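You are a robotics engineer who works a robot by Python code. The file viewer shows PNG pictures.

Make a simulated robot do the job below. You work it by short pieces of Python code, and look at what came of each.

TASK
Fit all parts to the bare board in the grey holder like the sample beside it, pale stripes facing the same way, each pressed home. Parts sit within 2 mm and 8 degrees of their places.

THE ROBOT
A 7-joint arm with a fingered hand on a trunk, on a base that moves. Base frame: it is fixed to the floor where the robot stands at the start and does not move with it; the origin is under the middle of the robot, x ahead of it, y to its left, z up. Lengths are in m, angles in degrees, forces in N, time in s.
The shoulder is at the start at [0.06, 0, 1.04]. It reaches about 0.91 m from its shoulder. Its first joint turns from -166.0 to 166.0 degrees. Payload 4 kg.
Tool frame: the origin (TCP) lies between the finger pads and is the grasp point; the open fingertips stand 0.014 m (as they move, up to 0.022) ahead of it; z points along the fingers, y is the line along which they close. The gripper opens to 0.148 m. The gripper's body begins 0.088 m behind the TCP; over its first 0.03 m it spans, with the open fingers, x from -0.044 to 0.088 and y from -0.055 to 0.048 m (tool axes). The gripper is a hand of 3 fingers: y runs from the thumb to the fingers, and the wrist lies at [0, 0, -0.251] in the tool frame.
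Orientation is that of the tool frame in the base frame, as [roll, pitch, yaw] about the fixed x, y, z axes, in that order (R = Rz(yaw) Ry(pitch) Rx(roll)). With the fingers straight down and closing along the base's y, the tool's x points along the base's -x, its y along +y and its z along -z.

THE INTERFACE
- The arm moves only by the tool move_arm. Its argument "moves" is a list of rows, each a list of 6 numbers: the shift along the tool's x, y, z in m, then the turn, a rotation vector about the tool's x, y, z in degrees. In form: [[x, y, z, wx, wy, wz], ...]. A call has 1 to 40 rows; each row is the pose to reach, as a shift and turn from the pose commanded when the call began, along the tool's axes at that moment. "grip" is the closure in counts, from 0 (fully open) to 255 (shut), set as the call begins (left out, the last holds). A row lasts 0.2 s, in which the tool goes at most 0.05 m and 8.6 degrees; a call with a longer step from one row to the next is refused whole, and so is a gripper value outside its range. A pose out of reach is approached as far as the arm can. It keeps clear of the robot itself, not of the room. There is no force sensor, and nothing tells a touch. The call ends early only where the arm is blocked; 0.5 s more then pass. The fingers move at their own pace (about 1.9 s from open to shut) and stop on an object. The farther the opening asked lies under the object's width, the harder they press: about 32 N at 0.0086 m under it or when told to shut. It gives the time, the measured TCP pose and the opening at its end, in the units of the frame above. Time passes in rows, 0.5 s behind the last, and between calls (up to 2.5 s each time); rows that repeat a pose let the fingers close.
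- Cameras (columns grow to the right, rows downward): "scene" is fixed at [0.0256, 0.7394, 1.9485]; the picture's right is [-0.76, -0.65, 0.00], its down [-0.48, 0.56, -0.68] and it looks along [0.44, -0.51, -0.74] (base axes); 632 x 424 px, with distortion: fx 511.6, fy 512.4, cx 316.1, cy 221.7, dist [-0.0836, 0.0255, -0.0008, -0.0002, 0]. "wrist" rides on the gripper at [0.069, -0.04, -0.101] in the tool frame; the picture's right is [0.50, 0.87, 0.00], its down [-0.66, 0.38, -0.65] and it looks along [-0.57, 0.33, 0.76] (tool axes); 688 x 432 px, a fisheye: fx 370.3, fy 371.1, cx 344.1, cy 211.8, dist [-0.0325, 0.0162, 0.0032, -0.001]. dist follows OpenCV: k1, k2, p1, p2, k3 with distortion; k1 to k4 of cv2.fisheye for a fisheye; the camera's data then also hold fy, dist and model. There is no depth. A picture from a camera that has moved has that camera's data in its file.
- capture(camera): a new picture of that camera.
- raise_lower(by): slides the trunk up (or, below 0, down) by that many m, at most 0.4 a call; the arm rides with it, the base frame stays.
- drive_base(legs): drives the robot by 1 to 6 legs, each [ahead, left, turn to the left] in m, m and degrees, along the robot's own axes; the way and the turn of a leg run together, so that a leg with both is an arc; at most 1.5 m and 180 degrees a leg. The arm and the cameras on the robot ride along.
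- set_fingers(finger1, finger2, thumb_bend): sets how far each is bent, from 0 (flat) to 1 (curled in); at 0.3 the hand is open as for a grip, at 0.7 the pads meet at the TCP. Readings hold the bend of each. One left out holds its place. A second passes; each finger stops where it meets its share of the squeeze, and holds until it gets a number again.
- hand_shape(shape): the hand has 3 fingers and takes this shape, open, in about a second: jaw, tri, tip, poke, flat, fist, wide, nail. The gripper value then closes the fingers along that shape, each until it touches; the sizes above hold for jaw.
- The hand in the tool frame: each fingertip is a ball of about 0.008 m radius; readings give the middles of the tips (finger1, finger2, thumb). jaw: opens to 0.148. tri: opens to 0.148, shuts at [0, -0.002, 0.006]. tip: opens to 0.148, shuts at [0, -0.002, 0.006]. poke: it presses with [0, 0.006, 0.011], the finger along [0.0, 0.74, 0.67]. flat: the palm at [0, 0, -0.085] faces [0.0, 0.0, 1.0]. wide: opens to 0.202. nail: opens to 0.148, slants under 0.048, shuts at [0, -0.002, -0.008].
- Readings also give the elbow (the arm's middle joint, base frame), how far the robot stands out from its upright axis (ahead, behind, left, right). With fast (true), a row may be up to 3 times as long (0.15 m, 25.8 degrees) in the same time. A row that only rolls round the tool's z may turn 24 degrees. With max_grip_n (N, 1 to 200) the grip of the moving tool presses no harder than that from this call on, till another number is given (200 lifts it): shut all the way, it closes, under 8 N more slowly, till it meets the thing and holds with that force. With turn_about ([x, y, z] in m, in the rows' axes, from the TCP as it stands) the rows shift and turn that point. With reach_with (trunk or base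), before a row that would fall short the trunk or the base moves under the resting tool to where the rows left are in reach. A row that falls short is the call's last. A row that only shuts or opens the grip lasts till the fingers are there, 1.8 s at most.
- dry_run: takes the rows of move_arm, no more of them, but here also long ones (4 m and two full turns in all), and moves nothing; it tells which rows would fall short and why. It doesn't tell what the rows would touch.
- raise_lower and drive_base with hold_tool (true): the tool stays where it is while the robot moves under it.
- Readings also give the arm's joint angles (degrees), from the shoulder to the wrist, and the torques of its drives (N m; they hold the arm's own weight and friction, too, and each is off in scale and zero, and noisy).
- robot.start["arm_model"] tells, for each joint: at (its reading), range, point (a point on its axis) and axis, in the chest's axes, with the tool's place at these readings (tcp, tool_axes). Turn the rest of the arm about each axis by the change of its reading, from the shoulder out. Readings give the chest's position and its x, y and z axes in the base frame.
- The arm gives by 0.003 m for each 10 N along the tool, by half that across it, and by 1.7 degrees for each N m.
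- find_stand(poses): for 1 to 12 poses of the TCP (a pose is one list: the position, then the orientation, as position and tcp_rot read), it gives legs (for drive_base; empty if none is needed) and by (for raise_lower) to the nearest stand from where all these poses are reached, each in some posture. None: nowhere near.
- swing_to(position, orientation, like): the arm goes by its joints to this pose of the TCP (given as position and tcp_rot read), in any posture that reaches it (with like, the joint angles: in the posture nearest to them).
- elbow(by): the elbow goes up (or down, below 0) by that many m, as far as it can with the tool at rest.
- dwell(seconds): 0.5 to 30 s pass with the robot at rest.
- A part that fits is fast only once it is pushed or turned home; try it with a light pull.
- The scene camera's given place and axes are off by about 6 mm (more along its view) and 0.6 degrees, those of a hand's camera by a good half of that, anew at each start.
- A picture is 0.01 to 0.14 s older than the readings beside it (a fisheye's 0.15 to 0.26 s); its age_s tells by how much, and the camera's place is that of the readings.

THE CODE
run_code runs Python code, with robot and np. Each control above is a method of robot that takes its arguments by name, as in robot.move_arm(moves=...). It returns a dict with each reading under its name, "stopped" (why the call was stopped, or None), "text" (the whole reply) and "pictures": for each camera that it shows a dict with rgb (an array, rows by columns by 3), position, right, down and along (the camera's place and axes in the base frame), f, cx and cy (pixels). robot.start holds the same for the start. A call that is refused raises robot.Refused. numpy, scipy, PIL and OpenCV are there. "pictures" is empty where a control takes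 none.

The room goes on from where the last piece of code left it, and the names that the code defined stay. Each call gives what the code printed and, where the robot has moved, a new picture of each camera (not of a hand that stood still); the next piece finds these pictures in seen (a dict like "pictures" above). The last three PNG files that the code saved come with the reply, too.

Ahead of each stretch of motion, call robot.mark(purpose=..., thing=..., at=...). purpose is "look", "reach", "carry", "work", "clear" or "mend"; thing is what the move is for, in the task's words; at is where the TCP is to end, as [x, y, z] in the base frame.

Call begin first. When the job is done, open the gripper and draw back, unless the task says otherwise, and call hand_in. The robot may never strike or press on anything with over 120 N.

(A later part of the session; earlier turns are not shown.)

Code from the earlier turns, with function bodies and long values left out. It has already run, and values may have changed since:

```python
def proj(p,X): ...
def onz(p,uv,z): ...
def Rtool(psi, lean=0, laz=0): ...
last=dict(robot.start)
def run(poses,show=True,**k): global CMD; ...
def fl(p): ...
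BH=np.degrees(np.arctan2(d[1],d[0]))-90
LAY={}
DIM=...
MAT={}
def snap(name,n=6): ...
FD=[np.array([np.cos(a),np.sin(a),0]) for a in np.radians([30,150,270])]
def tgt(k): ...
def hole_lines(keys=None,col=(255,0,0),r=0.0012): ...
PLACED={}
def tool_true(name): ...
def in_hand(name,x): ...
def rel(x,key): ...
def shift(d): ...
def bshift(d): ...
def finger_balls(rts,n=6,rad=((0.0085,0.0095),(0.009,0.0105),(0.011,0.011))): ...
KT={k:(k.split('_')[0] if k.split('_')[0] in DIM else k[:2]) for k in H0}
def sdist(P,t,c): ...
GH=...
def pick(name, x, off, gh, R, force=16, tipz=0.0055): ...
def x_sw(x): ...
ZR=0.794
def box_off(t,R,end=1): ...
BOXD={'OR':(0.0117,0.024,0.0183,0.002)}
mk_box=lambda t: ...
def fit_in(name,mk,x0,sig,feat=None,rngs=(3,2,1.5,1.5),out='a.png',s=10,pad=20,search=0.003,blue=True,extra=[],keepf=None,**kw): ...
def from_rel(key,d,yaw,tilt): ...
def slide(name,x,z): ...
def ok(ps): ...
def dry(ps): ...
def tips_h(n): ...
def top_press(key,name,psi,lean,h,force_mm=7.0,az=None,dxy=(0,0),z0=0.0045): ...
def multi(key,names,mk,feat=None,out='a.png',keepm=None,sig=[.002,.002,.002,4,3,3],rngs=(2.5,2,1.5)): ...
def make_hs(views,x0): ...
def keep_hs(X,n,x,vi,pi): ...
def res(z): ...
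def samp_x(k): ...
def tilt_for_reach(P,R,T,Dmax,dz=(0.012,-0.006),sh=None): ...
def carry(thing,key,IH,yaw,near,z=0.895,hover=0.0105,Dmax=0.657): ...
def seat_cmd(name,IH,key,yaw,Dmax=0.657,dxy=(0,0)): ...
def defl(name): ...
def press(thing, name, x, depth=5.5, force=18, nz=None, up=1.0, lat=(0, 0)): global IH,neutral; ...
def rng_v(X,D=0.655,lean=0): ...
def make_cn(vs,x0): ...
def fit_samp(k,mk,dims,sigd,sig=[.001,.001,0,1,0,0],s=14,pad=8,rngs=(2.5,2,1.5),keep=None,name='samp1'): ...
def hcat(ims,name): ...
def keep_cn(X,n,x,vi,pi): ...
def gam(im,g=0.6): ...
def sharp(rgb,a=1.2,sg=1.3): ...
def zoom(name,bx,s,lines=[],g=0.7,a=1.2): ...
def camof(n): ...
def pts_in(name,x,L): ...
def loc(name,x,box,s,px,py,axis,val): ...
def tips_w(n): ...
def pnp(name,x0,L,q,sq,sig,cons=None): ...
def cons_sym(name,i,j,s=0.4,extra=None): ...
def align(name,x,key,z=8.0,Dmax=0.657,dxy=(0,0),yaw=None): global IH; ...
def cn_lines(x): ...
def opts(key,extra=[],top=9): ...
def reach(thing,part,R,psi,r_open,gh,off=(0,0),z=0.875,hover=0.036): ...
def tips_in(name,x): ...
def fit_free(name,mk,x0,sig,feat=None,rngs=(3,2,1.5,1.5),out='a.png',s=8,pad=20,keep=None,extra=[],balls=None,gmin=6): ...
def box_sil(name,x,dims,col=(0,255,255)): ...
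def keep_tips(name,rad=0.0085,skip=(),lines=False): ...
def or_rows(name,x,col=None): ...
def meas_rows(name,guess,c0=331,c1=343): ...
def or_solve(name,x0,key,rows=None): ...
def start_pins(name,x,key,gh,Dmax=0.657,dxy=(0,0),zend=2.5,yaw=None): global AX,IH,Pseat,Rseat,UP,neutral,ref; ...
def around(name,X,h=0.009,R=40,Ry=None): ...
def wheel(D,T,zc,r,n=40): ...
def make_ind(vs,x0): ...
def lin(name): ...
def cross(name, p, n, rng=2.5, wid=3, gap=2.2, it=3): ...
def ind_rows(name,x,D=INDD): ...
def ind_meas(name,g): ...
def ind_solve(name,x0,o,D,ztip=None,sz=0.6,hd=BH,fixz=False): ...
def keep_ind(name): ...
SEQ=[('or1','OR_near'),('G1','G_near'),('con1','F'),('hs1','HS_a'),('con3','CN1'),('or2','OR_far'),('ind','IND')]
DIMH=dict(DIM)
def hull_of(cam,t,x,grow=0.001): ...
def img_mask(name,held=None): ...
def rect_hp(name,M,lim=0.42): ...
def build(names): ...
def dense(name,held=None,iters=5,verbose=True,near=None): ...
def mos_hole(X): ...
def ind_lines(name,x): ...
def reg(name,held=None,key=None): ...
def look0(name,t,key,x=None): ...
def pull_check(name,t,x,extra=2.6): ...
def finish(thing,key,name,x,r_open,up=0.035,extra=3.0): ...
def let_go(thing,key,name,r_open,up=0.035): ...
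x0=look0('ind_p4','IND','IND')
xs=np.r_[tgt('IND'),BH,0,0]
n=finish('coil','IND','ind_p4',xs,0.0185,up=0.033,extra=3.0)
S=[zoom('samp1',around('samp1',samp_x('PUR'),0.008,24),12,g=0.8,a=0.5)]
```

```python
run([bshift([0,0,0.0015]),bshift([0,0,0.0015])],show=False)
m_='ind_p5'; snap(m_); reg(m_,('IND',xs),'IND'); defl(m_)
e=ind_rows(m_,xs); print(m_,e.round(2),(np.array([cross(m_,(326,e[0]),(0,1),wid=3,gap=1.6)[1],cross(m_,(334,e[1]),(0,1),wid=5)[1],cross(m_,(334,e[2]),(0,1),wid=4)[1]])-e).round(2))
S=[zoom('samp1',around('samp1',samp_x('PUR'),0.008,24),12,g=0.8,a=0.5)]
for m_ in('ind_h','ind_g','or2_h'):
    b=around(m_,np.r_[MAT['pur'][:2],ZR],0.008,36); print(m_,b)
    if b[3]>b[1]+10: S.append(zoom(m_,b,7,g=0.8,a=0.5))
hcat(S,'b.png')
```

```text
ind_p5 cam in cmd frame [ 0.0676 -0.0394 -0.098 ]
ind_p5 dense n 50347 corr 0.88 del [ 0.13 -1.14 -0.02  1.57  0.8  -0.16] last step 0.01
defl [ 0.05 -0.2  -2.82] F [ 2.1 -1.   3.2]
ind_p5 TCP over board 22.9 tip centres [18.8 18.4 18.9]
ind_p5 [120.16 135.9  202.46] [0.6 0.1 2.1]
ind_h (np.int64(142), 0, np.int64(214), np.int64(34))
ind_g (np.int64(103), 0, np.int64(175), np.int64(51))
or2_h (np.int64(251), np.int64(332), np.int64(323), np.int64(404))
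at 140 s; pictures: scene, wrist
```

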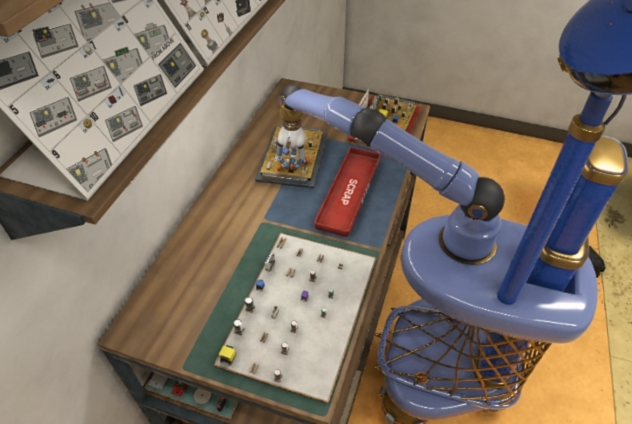

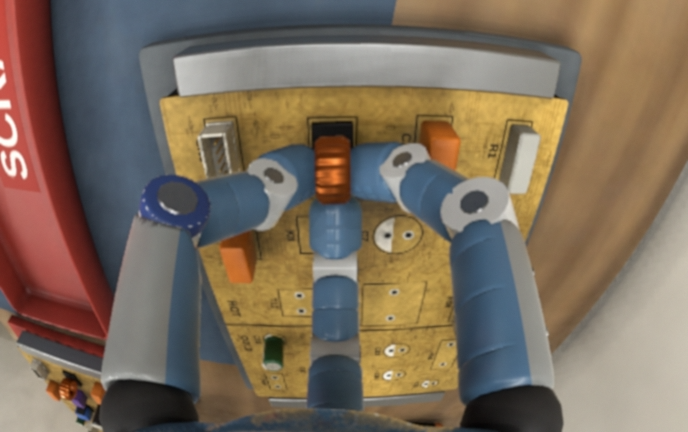

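```python
n=let_go('coil','IND','ind',0.0185,0.033)
hcat([zoom(n,around(n,xs,0.012,35,56),7,ind_lines(n,xs),g=0.6,a=0.3)],'a.png')
xs_,im=fit_samp('PUR',mk_box('PUR'),(0.014,0.020,0.016,0.001),[.001,.001,.002,.0005],s=12)
hcat([im,zoom('ind_g',(103,0,175,51),9,g=0.8,a=0.5)],'b.png')
def clear2(key,psi,end,gh,dr,lean=0,laz=0,others=None):
    t=KT[key]; R=Rtool(psi,lean,laz); k,w_,l,h=DIM[t]
    if k=='c': off=np.zeros(2); r=w_/2+0.0055
    else:
        e=(Rtool(psi)@FD[end])[:2]
        if abs(e[0])>0.7: w_,l=l,w_
        r=(w_/2+0.0053)/0.866; off=e*(l/2-(r-0.0053))
    b=finger_balls([r+dr]*3); P=(b[:,:3]-[0,0,0.005])@R.T+np.r_[LAY[key]+off,gh]
    return {o:round(float((sdist(P,KT[o],LAY[o])-b[:,3]).min())*1e3,1) for o in (others or PLACED) if o!=key and (sdist(P,KT[o],LAY[o])-b[:,3]).min()<0.012}
for psi,end in((-120,1),(-240,0),(0,2),(-180,2),(-60,0)):
    print(psi,[clear2('PUR',psi,end,0.0135,dr) for dr in(0,0.004)])
```

```text
t 141.5 pos [0.928, -0.1763, 0.8666] rot [-179.7, -4.0, 90.9] gap 0.0195 stopped None 
  q [6.0, 63.6, -37.4, 48.3, 37.9, 77.4, -12.9] base [0.2462, -0.2472, 22.6] chest [0.2472, -0.245, 1.0406]
ind_r cam in cmd frame [ 0.0688 -0.0394 -0.1   ]
ind_r dense n 65421 corr 0.88 del [-0.68 -0.56  1.43  2.16  1.66 -0.39] last step 0.01
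PUR d [-0.17  0.53  0.  ] dims [14.48 18.51 14.83  1.14] sd [0.34 0.32 0.44 0.5 ] e 0.14
-120 [{'OR_near': 3.8}, {'OR_near': 1.1}]
-240 [{'OR_near': -1.8, 'CN1': 11.9}, {'OR_near': -2.6, 'CN1': 10.9}]
0 [{'OR_near': -1.8, 'CN1': 11.9}, {'OR_near': -2.6, 'CN1': 10.9}]
-180 [{'OR_near': -2.4, 'IND': -3.1}, {'OR_near': -3.6, 'IND': -5.2}]
-60 [{'OR_near': 3.8, 'IND': -7.3}, {'OR_near': 1.1, 'IND': -7.3}]
at 141 s; pictures: scene, wrist, a.png, b.png
```

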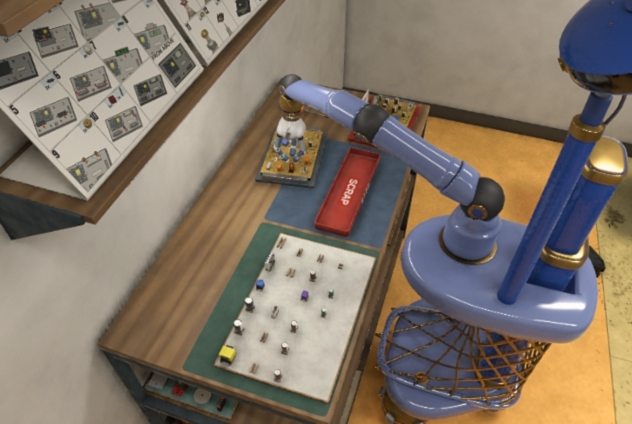

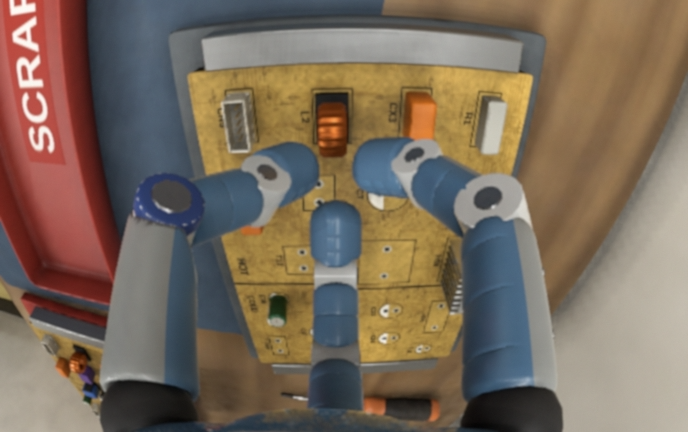

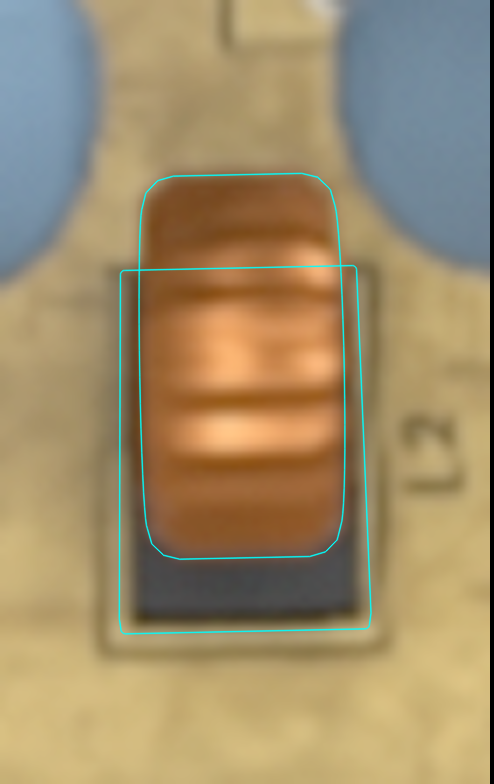

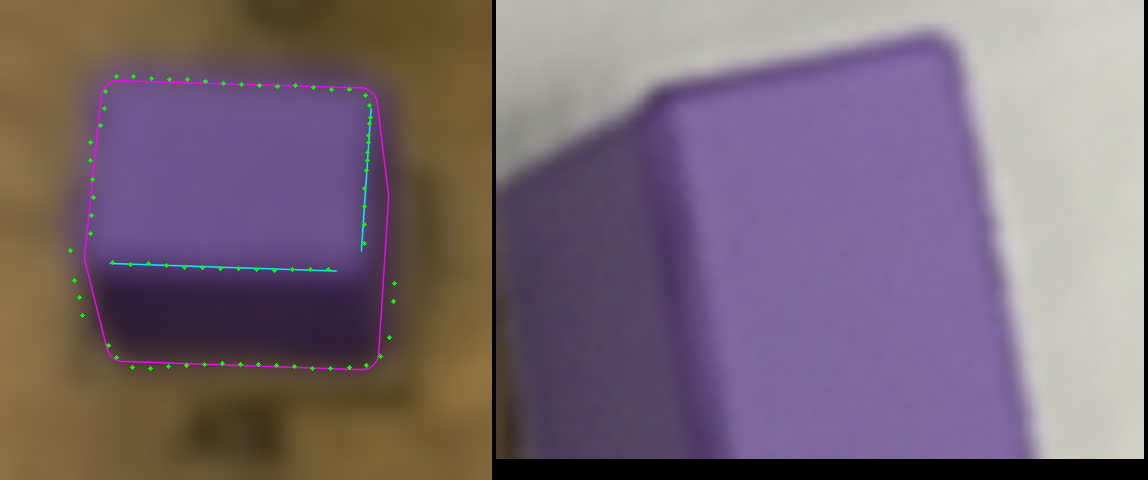

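```python
DIM['PUR']=DIMH['PUR']=('b',0.015,0.020,0.016); BOXD['PUR']=(0.015,0.020,0.016,0.001); SEQ.append(('pur','PUR')); GH['PUR']=0.0145
MAT['pur'][:2]+=[0.004,0.003]
R=Rtool(22-120); off=box_off('PUR',R,1); print(off)
w=reach('purple block','pur',R,22-120,0.023,GH['PUR'],off,z=0.868,hover=0.034)
x=fit_in('pur_h',mk_box('PUR'),np.r_[MAT['pur'][:2],0.7935,22,0,0,BOXD['PUR']],[.003,.003,0,3,0,0,.0005,.0005,.001,.0004],search=0.005,s=9); print((x[6:]*1e3).round(2))
```

```text
[ 0.0002 -0.0005]
t 144.7 pos [0.5642, 0.1732, 0.8479] rot [-179.9, 0.1, 82.1] gap 0.0307 stopped None 
  q [-66.2, 42.3, -44.9, 100.7, 36.8, 53.0, 36.0] base [0.2462, -0.2472, 22.6] chest [0.2474, -0.2434, 1.04]
pur_h cam in cmd frame [ 0.068  -0.04   -0.0996]
pur_h [ 0.5606  0.1743  0.7935 21.7992  0.      0.      0.0149  0.02    0.016   0.001 ] sd [0.19 0.27 0.  ] [0.5 0.  0. ] e 0.10 in tool [ 2.2 -4.5 53.5]
[14.87 20.   15.95  1.  ]
at 145 s; pictures: scene, wrist, a.png
```

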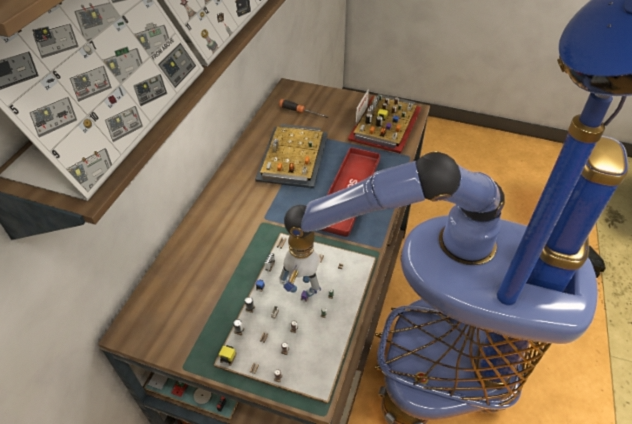

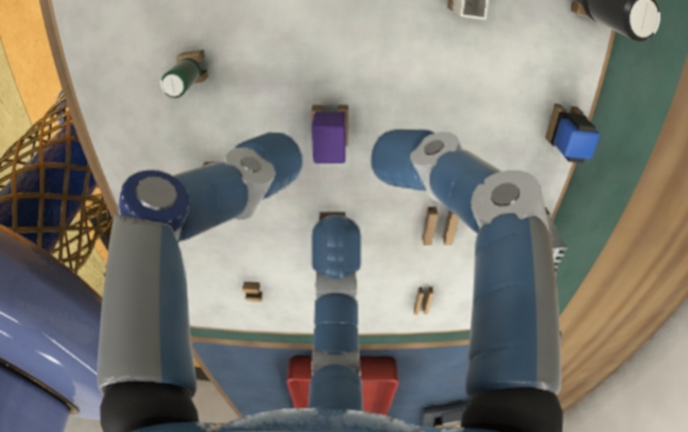

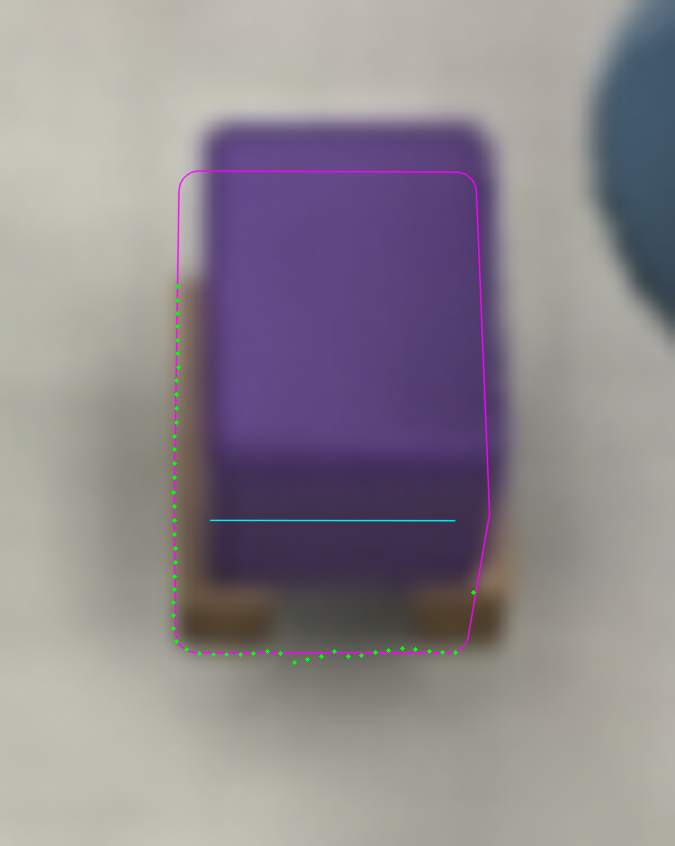

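```python
c=camof('pur_h'); x0=x.copy(); x0[:3]=onz(c,proj(c,x[:3])[0]+[-2.7,6.5],x[2])[0]
x=fit_free('pur_h',mk_box('PUR'),x0,[.002,.002,0,3,0,0,.0005,.0005,.001,.0004],s=9,gmin=4); print((x[6:]*1e3).round(2))
```

```text
pur_h [ 0.5608  0.1706  0.7935 22.4577  0.      0.      0.015   0.0199  0.0159  0.0017] sd [0.06 0.14 0.  ] [0.4 0.  0. ] e 0.10 in tool [-1.4 -3.8 53.5]
tips in part [[24.5, 10.8, 47.5], [3.8, -23.9, 47.9], [-16.0, 11.6, 47.3]]
[14.96 19.93 15.93  1.66]
at 145 s; pictures: a.png
```

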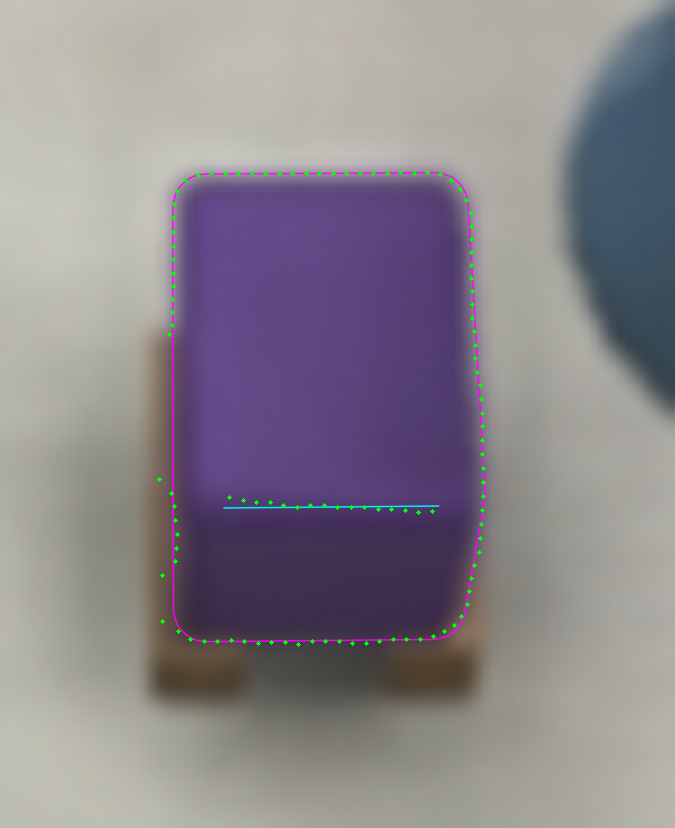

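```python
BOXD['PUR']=(0.015,0.020,0.016,0.0016); x=x[:6]
R=Rtool(x[3]-0.2-120); off=box_off('PUR',R,1)
pick('pur_h',x,off,GH['PUR'],R,force=11)
xg=fit_free('pur_g',mk_box('PUR'),x,[.002,.002,.002,2,0,0],rngs=(4,3,2,1.5),out='b.png',s=7,gmin=4)
xc=fit_free('pur_c',mk_box('PUR'),xg,[.002,.002,.002,4,3,3],keep=keep_tips('pur_c',0.009,skip=(1,),lines=True),rngs=(4,3,2,1.5),out='a.png',s=8,gmin=4)
```

```text
correction mm [ -3.9  -1.5 -34. ]
pur_g cam in cmd frame [ 0.0677 -0.038  -0.1   ]
t 146.9 pos [0.5623, 0.1703, 0.8147] rot [-179.8, 0.0, 82.1] gap 0.0166 stopped None 
  q [-64.5, 45.0, -41.9, 102.2, 39.3, 48.6, 34.2] base [0.2462, -0.2472, 22.6] chest [0.2474, -0.2434, 1.0399]
pur_c cam in cmd frame [ 0.0677 -0.038  -0.1005]
[[0.013, 0.008, 0.0055], [-0.0135, 0.008, 0.0045], [0.0001, -0.0143, 0.005]]
pur_g [ 0.5617  0.1702  0.7934 22.3537  0.      0.    ] sd [0.07 0.19 0.26] [0.2 0.  0. ] e 0.13 in tool [ 0.5 -0.9 19.9]
tips in part [[21.0, 10.5, 13.9], [0.2, -24.2, 14.3], [-19.6, 11.3, 13.8]]
pur_c [ 0.5623  0.1701  0.7949 20.5854  0.1315  2.1003] sd [0.37 0.4  0.49] [1.1 0.7 1.5] e 0.12 in tool [ 0.4 -0.3 18.8]
tips in part [[12.8, 7.3, 13.6], [0.2, -16.0, 14.5], [-12.9, 6.6, 13.3]]
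at 147 s; pictures: scene, wrist, b.png, a.png
```

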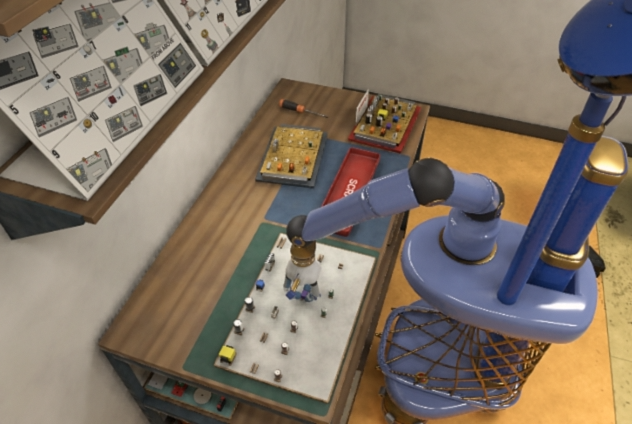

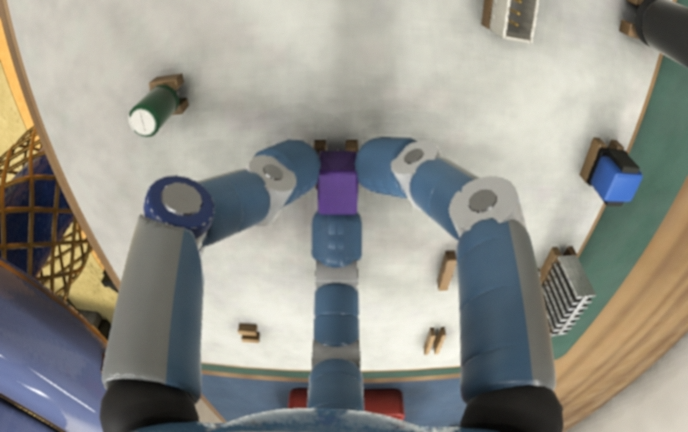

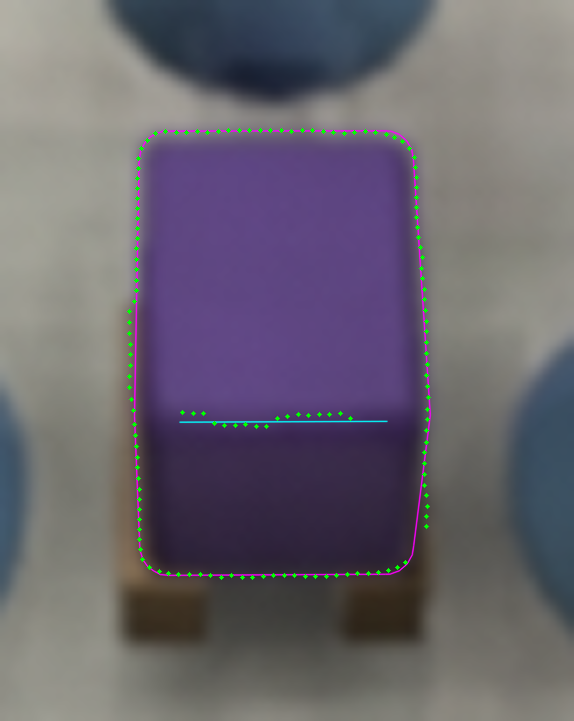

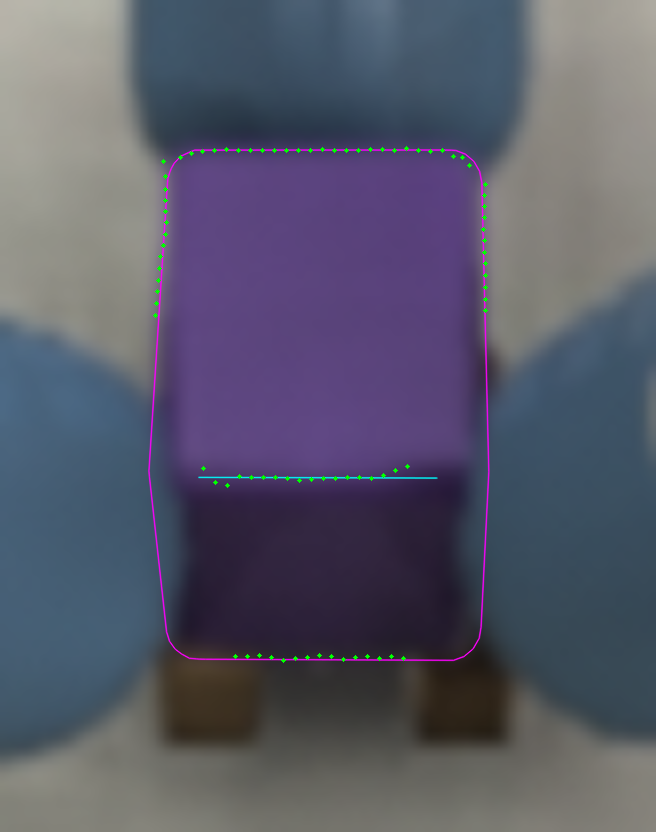

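```python
xc[3:6]=[22.0,0,0]; IH=in_hand('pur_c',xc)
carry('purple block','PUR',IH,BH,-90,z=0.872,hover=0.0105)
x0=look0('pur_p','PUR','PUR')
xa=fit_free('pur_p',mk_box('PUR'),x0,[.002,.002,.002,3,3,2],keep=keep_tips('pur_p',0.009,skip=(1,),lines=True),rngs=(5,4,3,2,1.5),extra=hole_lines(['PUR']),gmin=4); print(rel(xa,'PUR'))
hcat([zoom(m_,(300,118,375,228),8,g=0.6,a=0.3) for m_ in('pur_c','pur_p')],'b.png')
```

```text
tilt 0.0 lean 0.2
t 150.6 pos [0.9387, -0.2132, 0.8361] rot [-179.7, 0.1, 91.4] gap 0.016 stopped None 
  q [8.9, 68.4, -37.8, 43.8, 35.8, 76.2, -13.5] base [0.2462, -0.2472, 22.6] chest [0.2475, -0.2436, 1.0405]
pur_p cam in cmd frame [ 0.0678 -0.0389 -0.099 ]
pur_p dense n 59109 corr 0.90 del [-1.19  0.21 -0.1   2.7   2.02 -1.52] last step 0.00
pred off mm [-0.61 -1.12  8.86] yaw 0.1 tilt [0.1 0.2]  tool-cmd mm [-0.55 -1.16 -1.64] [[0.0131, 0.0079, 0.005], [-0.0125, 0.0071, 0.0055], [0.0003, -0.0138, 0.0052]]
pur_p [ 0.9391 -0.2127  0.8173 30.955  -2.9223  1.7102] sd [0.48 0.41 0.58] [1.6 1.3 2.1] e 0.13 in tool [ 0.9 -0.3 18.4]
tips in part [[12.5, 6.2, 14.2], [-0.7, -15.7, 12.3], [-12.6, 5.7, 12.8]]
off mm [-0.41 -0.74  9.26] yaw -0.3 tilt [-1.6  3. ]
at 151 s; pictures: scene, wrist, a.png, b.png
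```

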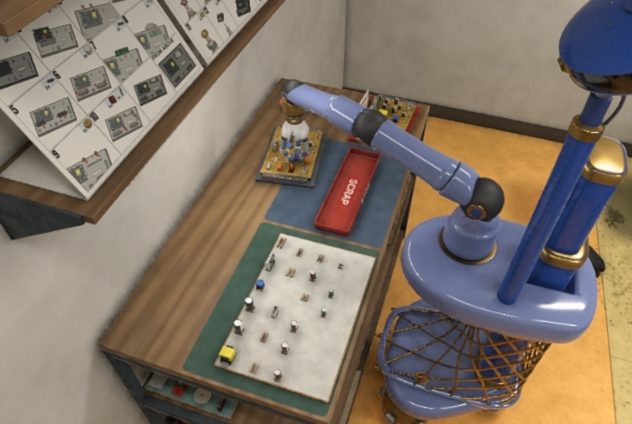

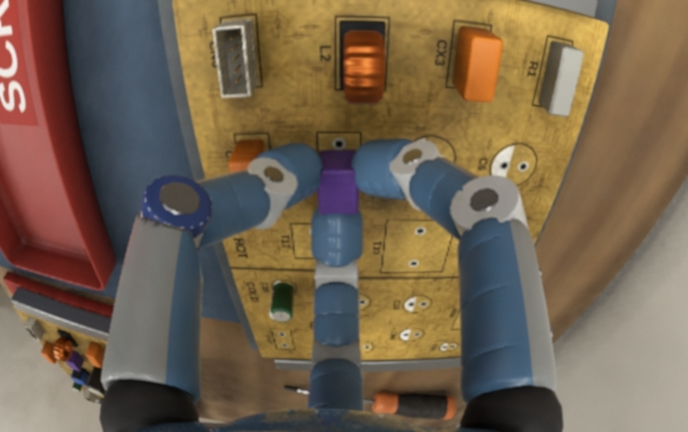

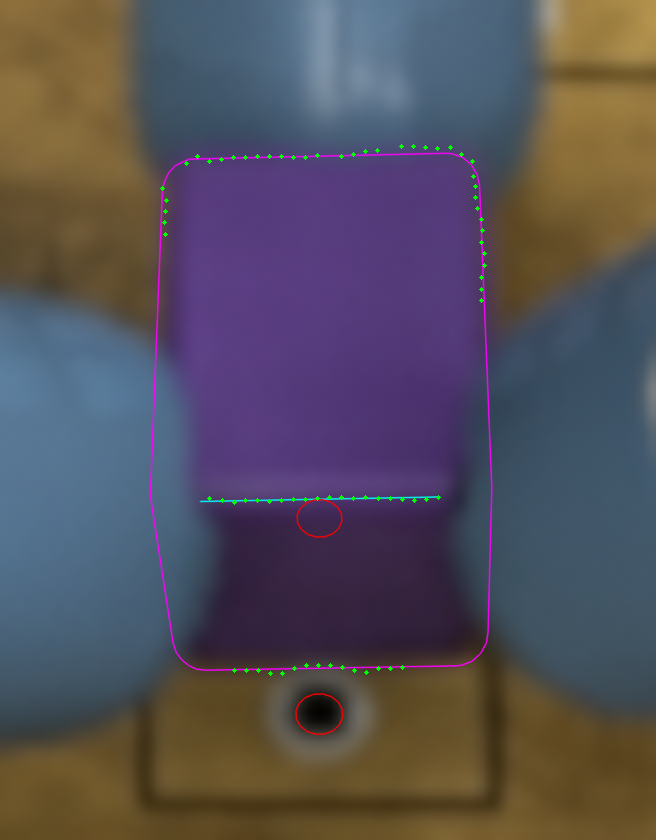

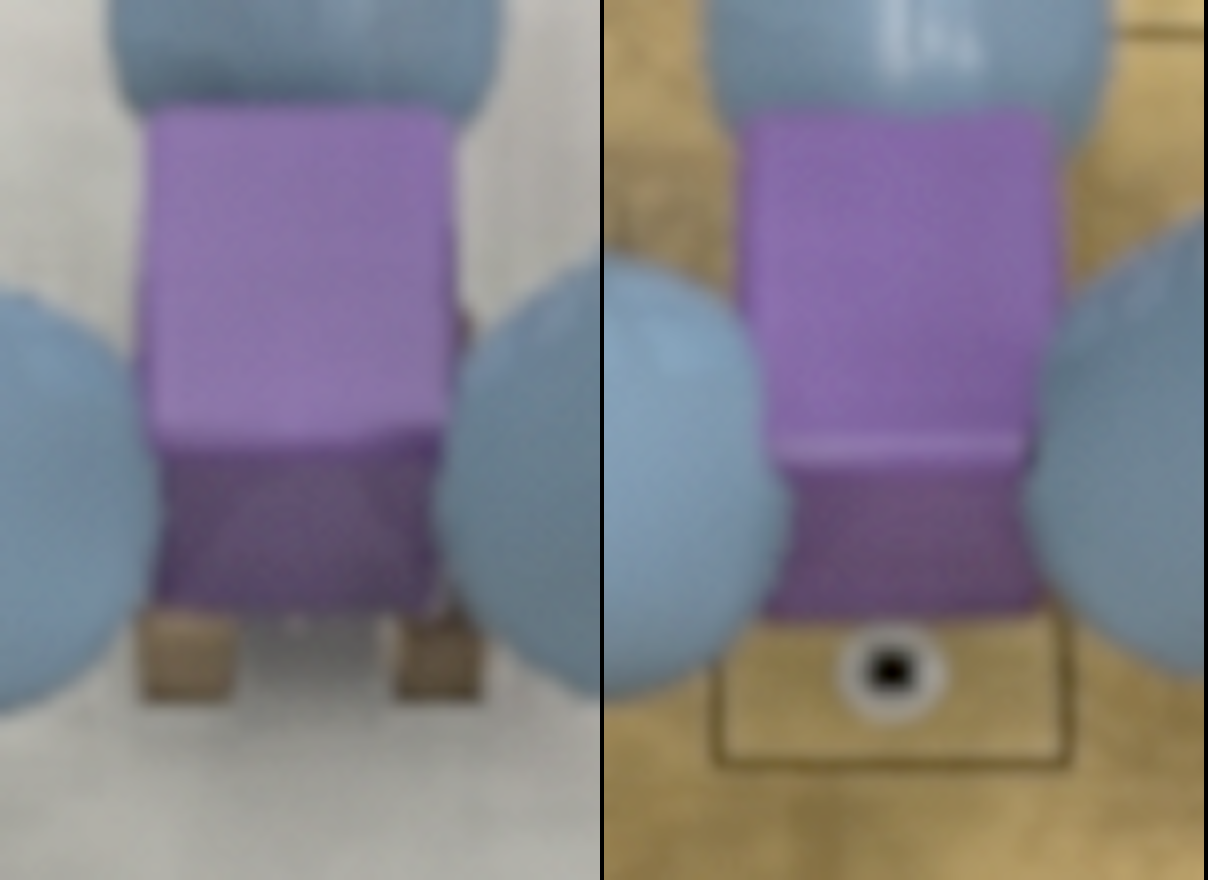

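```python
x=from_rel('PUR',[-0.35,-0.75,9.2],0.2,[-1.3,1.0])
start_pins('pur_p',x,'PUR',0.0135,zend=2.5)
x0=look0('pur_p2','PUR','PUR'); defl('pur_p2')
hcat([zoom('pur_p',(300,118,375,228),8,g=0.6,a=0.3),zoom('pur_p2',(300,118,375,228),8,g=0.6,a=0.3),zoom('pur_p2',(300,118,375,228),8,box_sil('pur_p2',x0,BOXD['PUR'])+hole_lines(['PUR']),g=0.6,a=0.3)],'b.png')
```

```text
part tilt for reach 0.0 hand lean 1.6
t 151.6 pos [0.9387, -0.2123, 0.8319] rot [179.8, -1.5, 91.4] gap 0.0159 stopped None 
  q [9.5, 68.1, -36.8, 45.1, 36.9, 74.9, -14.7] base [0.2462, -0.2473, 22.6] chest [0.2463, -0.2441, 1.04]
pur_p2 cam in cmd frame [ 0.0682 -0.0396 -0.1015]
pur_p2 dense n 59811 corr 0.90 del [-1.6   0.59  0.36  1.66  1.89  0.67] last step 0.00
pred off mm [ 0.3  -0.07  4.97] yaw 0.2 tilt [-0.1 -0.4]  tool-cmd mm [-0.38 -1.2   0.82] [[0.0131, 0.0079, 0.005], [-0.0125, 0.0071, 0.0055], [0.0003, -0.0138, 0.0052]]
defl [ 0.17 -0.04  2.46] F [ 2.6 -1.1 -4.6]
pur_p2 TCP over board 23.3 tip centres [18.8 17.5 18.1]
at 152 s; pictures: scene, wrist, b.png
```

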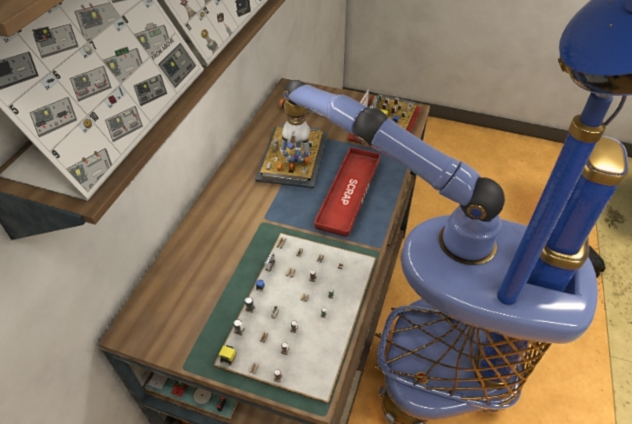

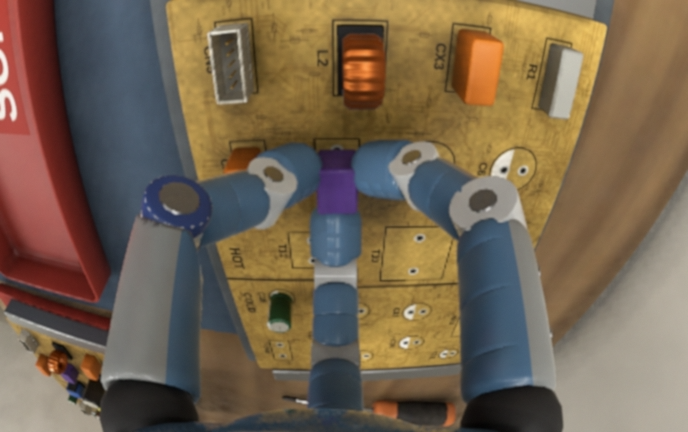

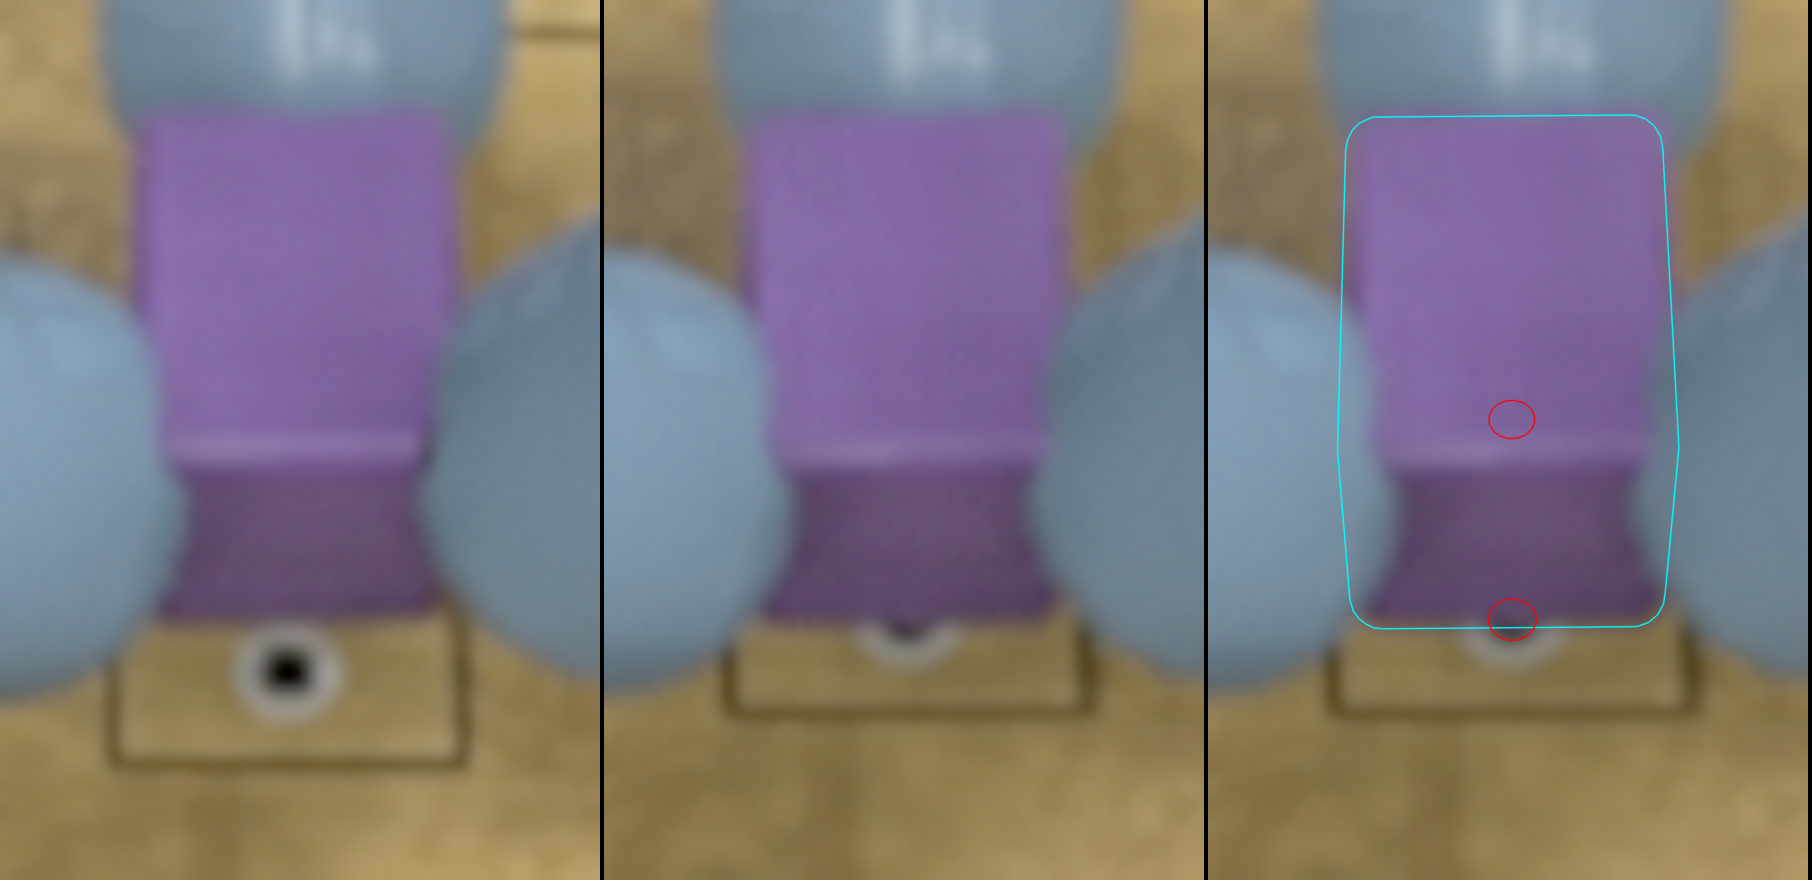

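```python
robot.mark(purpose='work',thing='purple block',at=fl(tool_true('pur_p2')[0]-[0,0,0.005]))
ps=[shift([-0.0002,-0.0002,-0.0012]),shift([-0.0003,-0.0002,-0.003])]; ok(ps); run(ps,grip=255,max_grip_n=18)
x0=look0('pur_p3','PUR','PUR'); defl('pur_p3')
hcat([zoom('pur_p3',(300,118,375,228),8,g=0.6,a=0.3),zoom('pur_p3',(300,118,375,228),8,box_sil('pur_p3',x0,BOXD['PUR'])+hole_lines(['PUR']),g=0.6,a=0.3)],'b.png')
```

```text
t 152.4 pos [0.9398, -0.213, 0.8293] rot [179.7, -1.6, 91.4] gap 0.0164 stopped None 
  q [9.4, 68.1, -36.7, 45.5, 36.9, 74.6, -14.8] base [0.2462, -0.2472, 22.6] chest [0.2462, -0.2441, 1.0399]
pur_p3 cam in cmd frame [ 0.0678 -0.0402 -0.104 ]
pur_p3 dense n 59411 corr 0.90 del [-0.45 -1.08  1.72  2.74 -0.4   1.32] last step 0.00
pred off mm [ 0.46 -0.01  2.41] yaw 0.2 tilt [-0.1 -0.4]  tool-cmd mm [ 0.08 -0.94  1.27] [[0.013, 0.0074, 0.0057], [-0.0115, 0.0059, 0.0041], [0.0003, -0.0138, 0.0052]]
defl [0.63 0.22 2.91] F [ 0.4  0.1 -5.5]
pur_p3 TCP over board 20.8 tip centres [15.5 16.4 15.5]
at 152 s; pictures: scene, wrist, b.png
```

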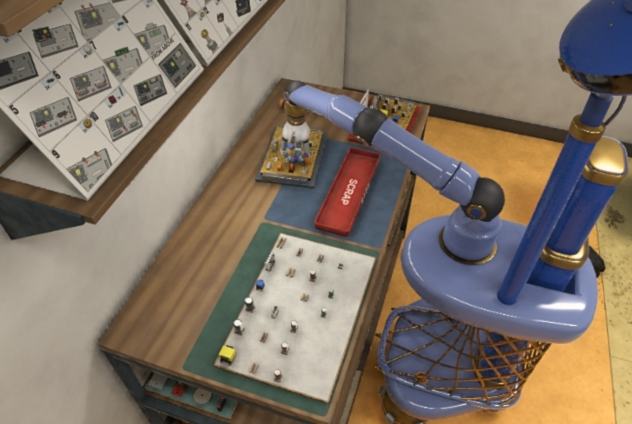

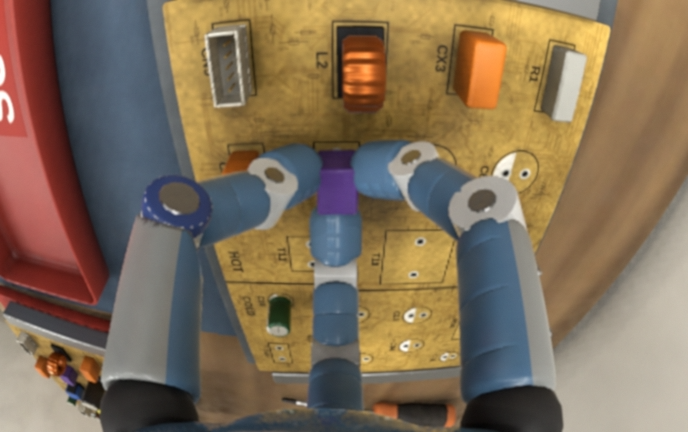

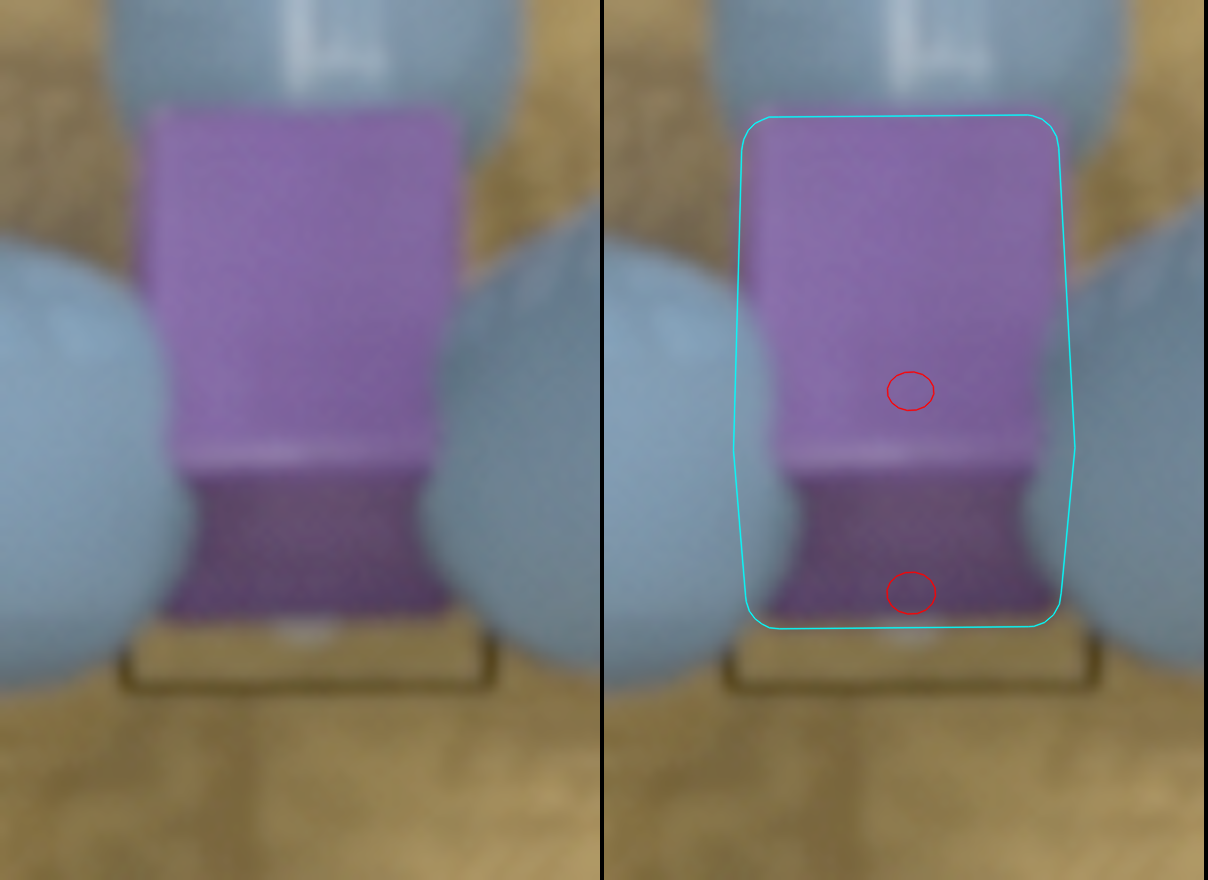

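```python
x0[2]+=0.0004
press('purple block','pur_p3',x0,depth=6.5,force=18,lat=(-0.0004,-0.0002))
x0=look0('pur_p4','PUR','PUR'); defl('pur_p4'); xs=np.r_[tgt('PUR'),BH,0,0]
hcat([zoom('pur_p4',(300,118,375,228),8,g=0.6,a=0.3),zoom('pur_p4',(300,118,375,228),8,box_sil('pur_p4',xs,BOXD['PUR']),g=0.6,a=0.3)],'b.png')
```

```text
t 153.7 pos [0.9393, -0.2144, 0.8267] rot [179.7, -1.7, 91.4] gap 0.0165 stopped None 
  q [9.4, 68.3, -36.5, 45.9, 36.9, 73.9, -15.0] base [0.2462, -0.2473, 22.6] chest [0.2459, -0.2442, 1.04]
pur_p4 cam in cmd frame [ 0.0671 -0.0407 -0.105 ]
pur_p4 dense n 58663 corr 0.89 del [ 0.44 -0.28  0.57  0.79 -0.68 -2.2 ] last step 0.00
pred off mm [ 0.53 -0.33 -1.23] yaw 0.2 tilt [-0.1 -0.5]  tool-cmd mm [ 0.23 -1.25  3.69] [[0.013, 0.0074, 0.0057], [-0.0115, 0.0059, 0.0041], [0.0003, -0.0138, 0.0052]]
defl [ 0.78 -0.09  5.34] F [  0.5   1.6 -12.4]
pur_p4 TCP over board 16.8 tip centres [11.5 12.3 11.5]
at 154 s; pictures: scene, wrist, b.png
```

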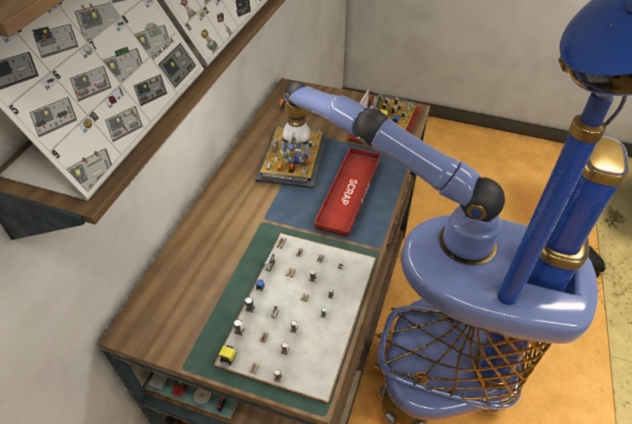

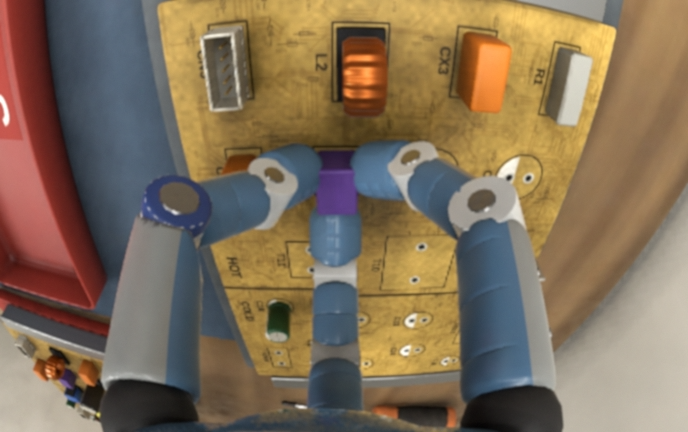

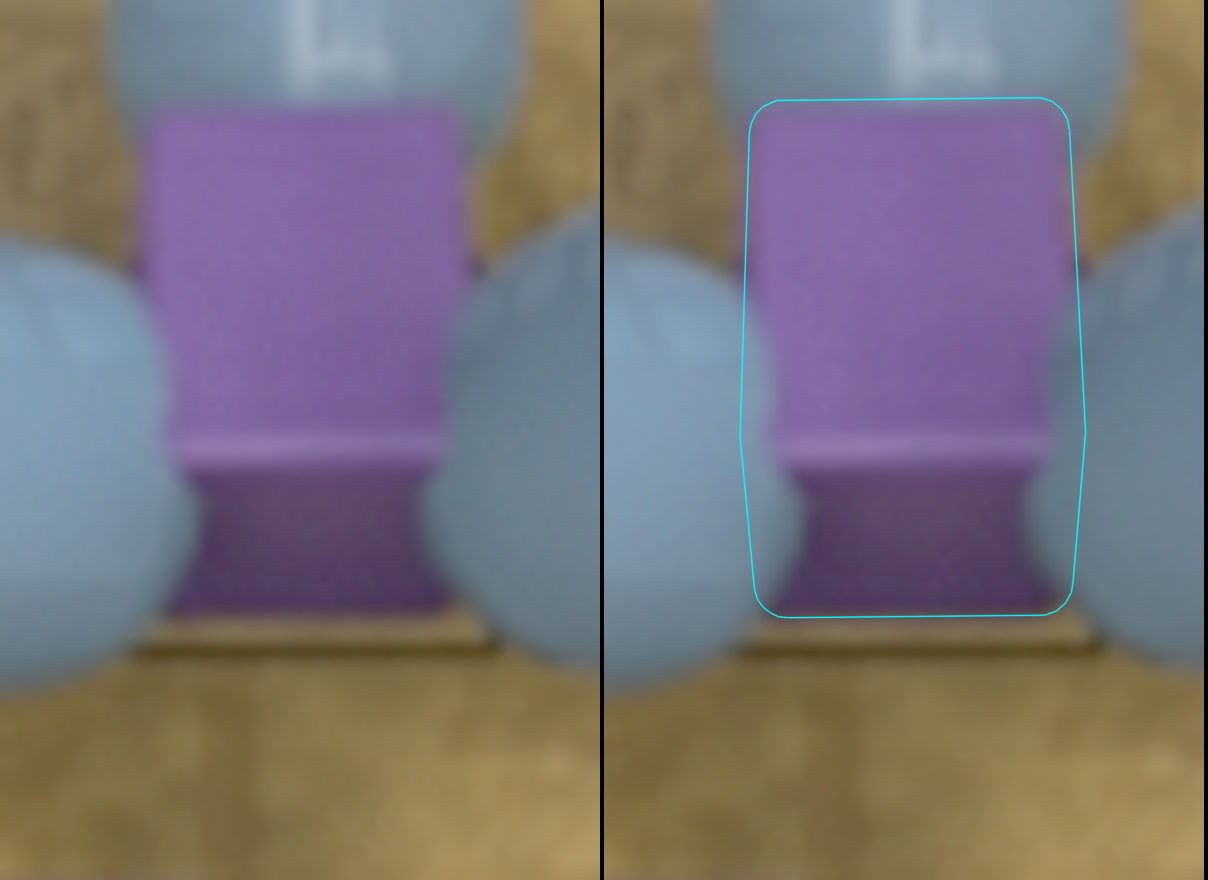

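```python
rose,n=pull_check('pur_p4','PUR',xs,4.5)
hcat([zoom(n,(300,118,375,228),8,g=0.6,a=0.3),zoom(n,(300,118,375,228),8,box_sil(n,xs,BOXD['PUR']),g=0.6,a=0.3)],'b.png')
```

```text
pur_p4u cam in cmd frame [ 0.0683 -0.0399 -0.0962]
pur_p4u dense n 58987 corr 0.90 del [-0.53  0.76  0.75  2.48  1.67 -0.81] last step 0.00
rose 1.44
defl [ 0.76 -0.03 -3.06] F [3.6 0.2 5.3]
pur_p4u TCP over board 18.2 tip centres [12.9 13.8 13. ]
at 155 s; pictures: scene, wrist, b.png
```

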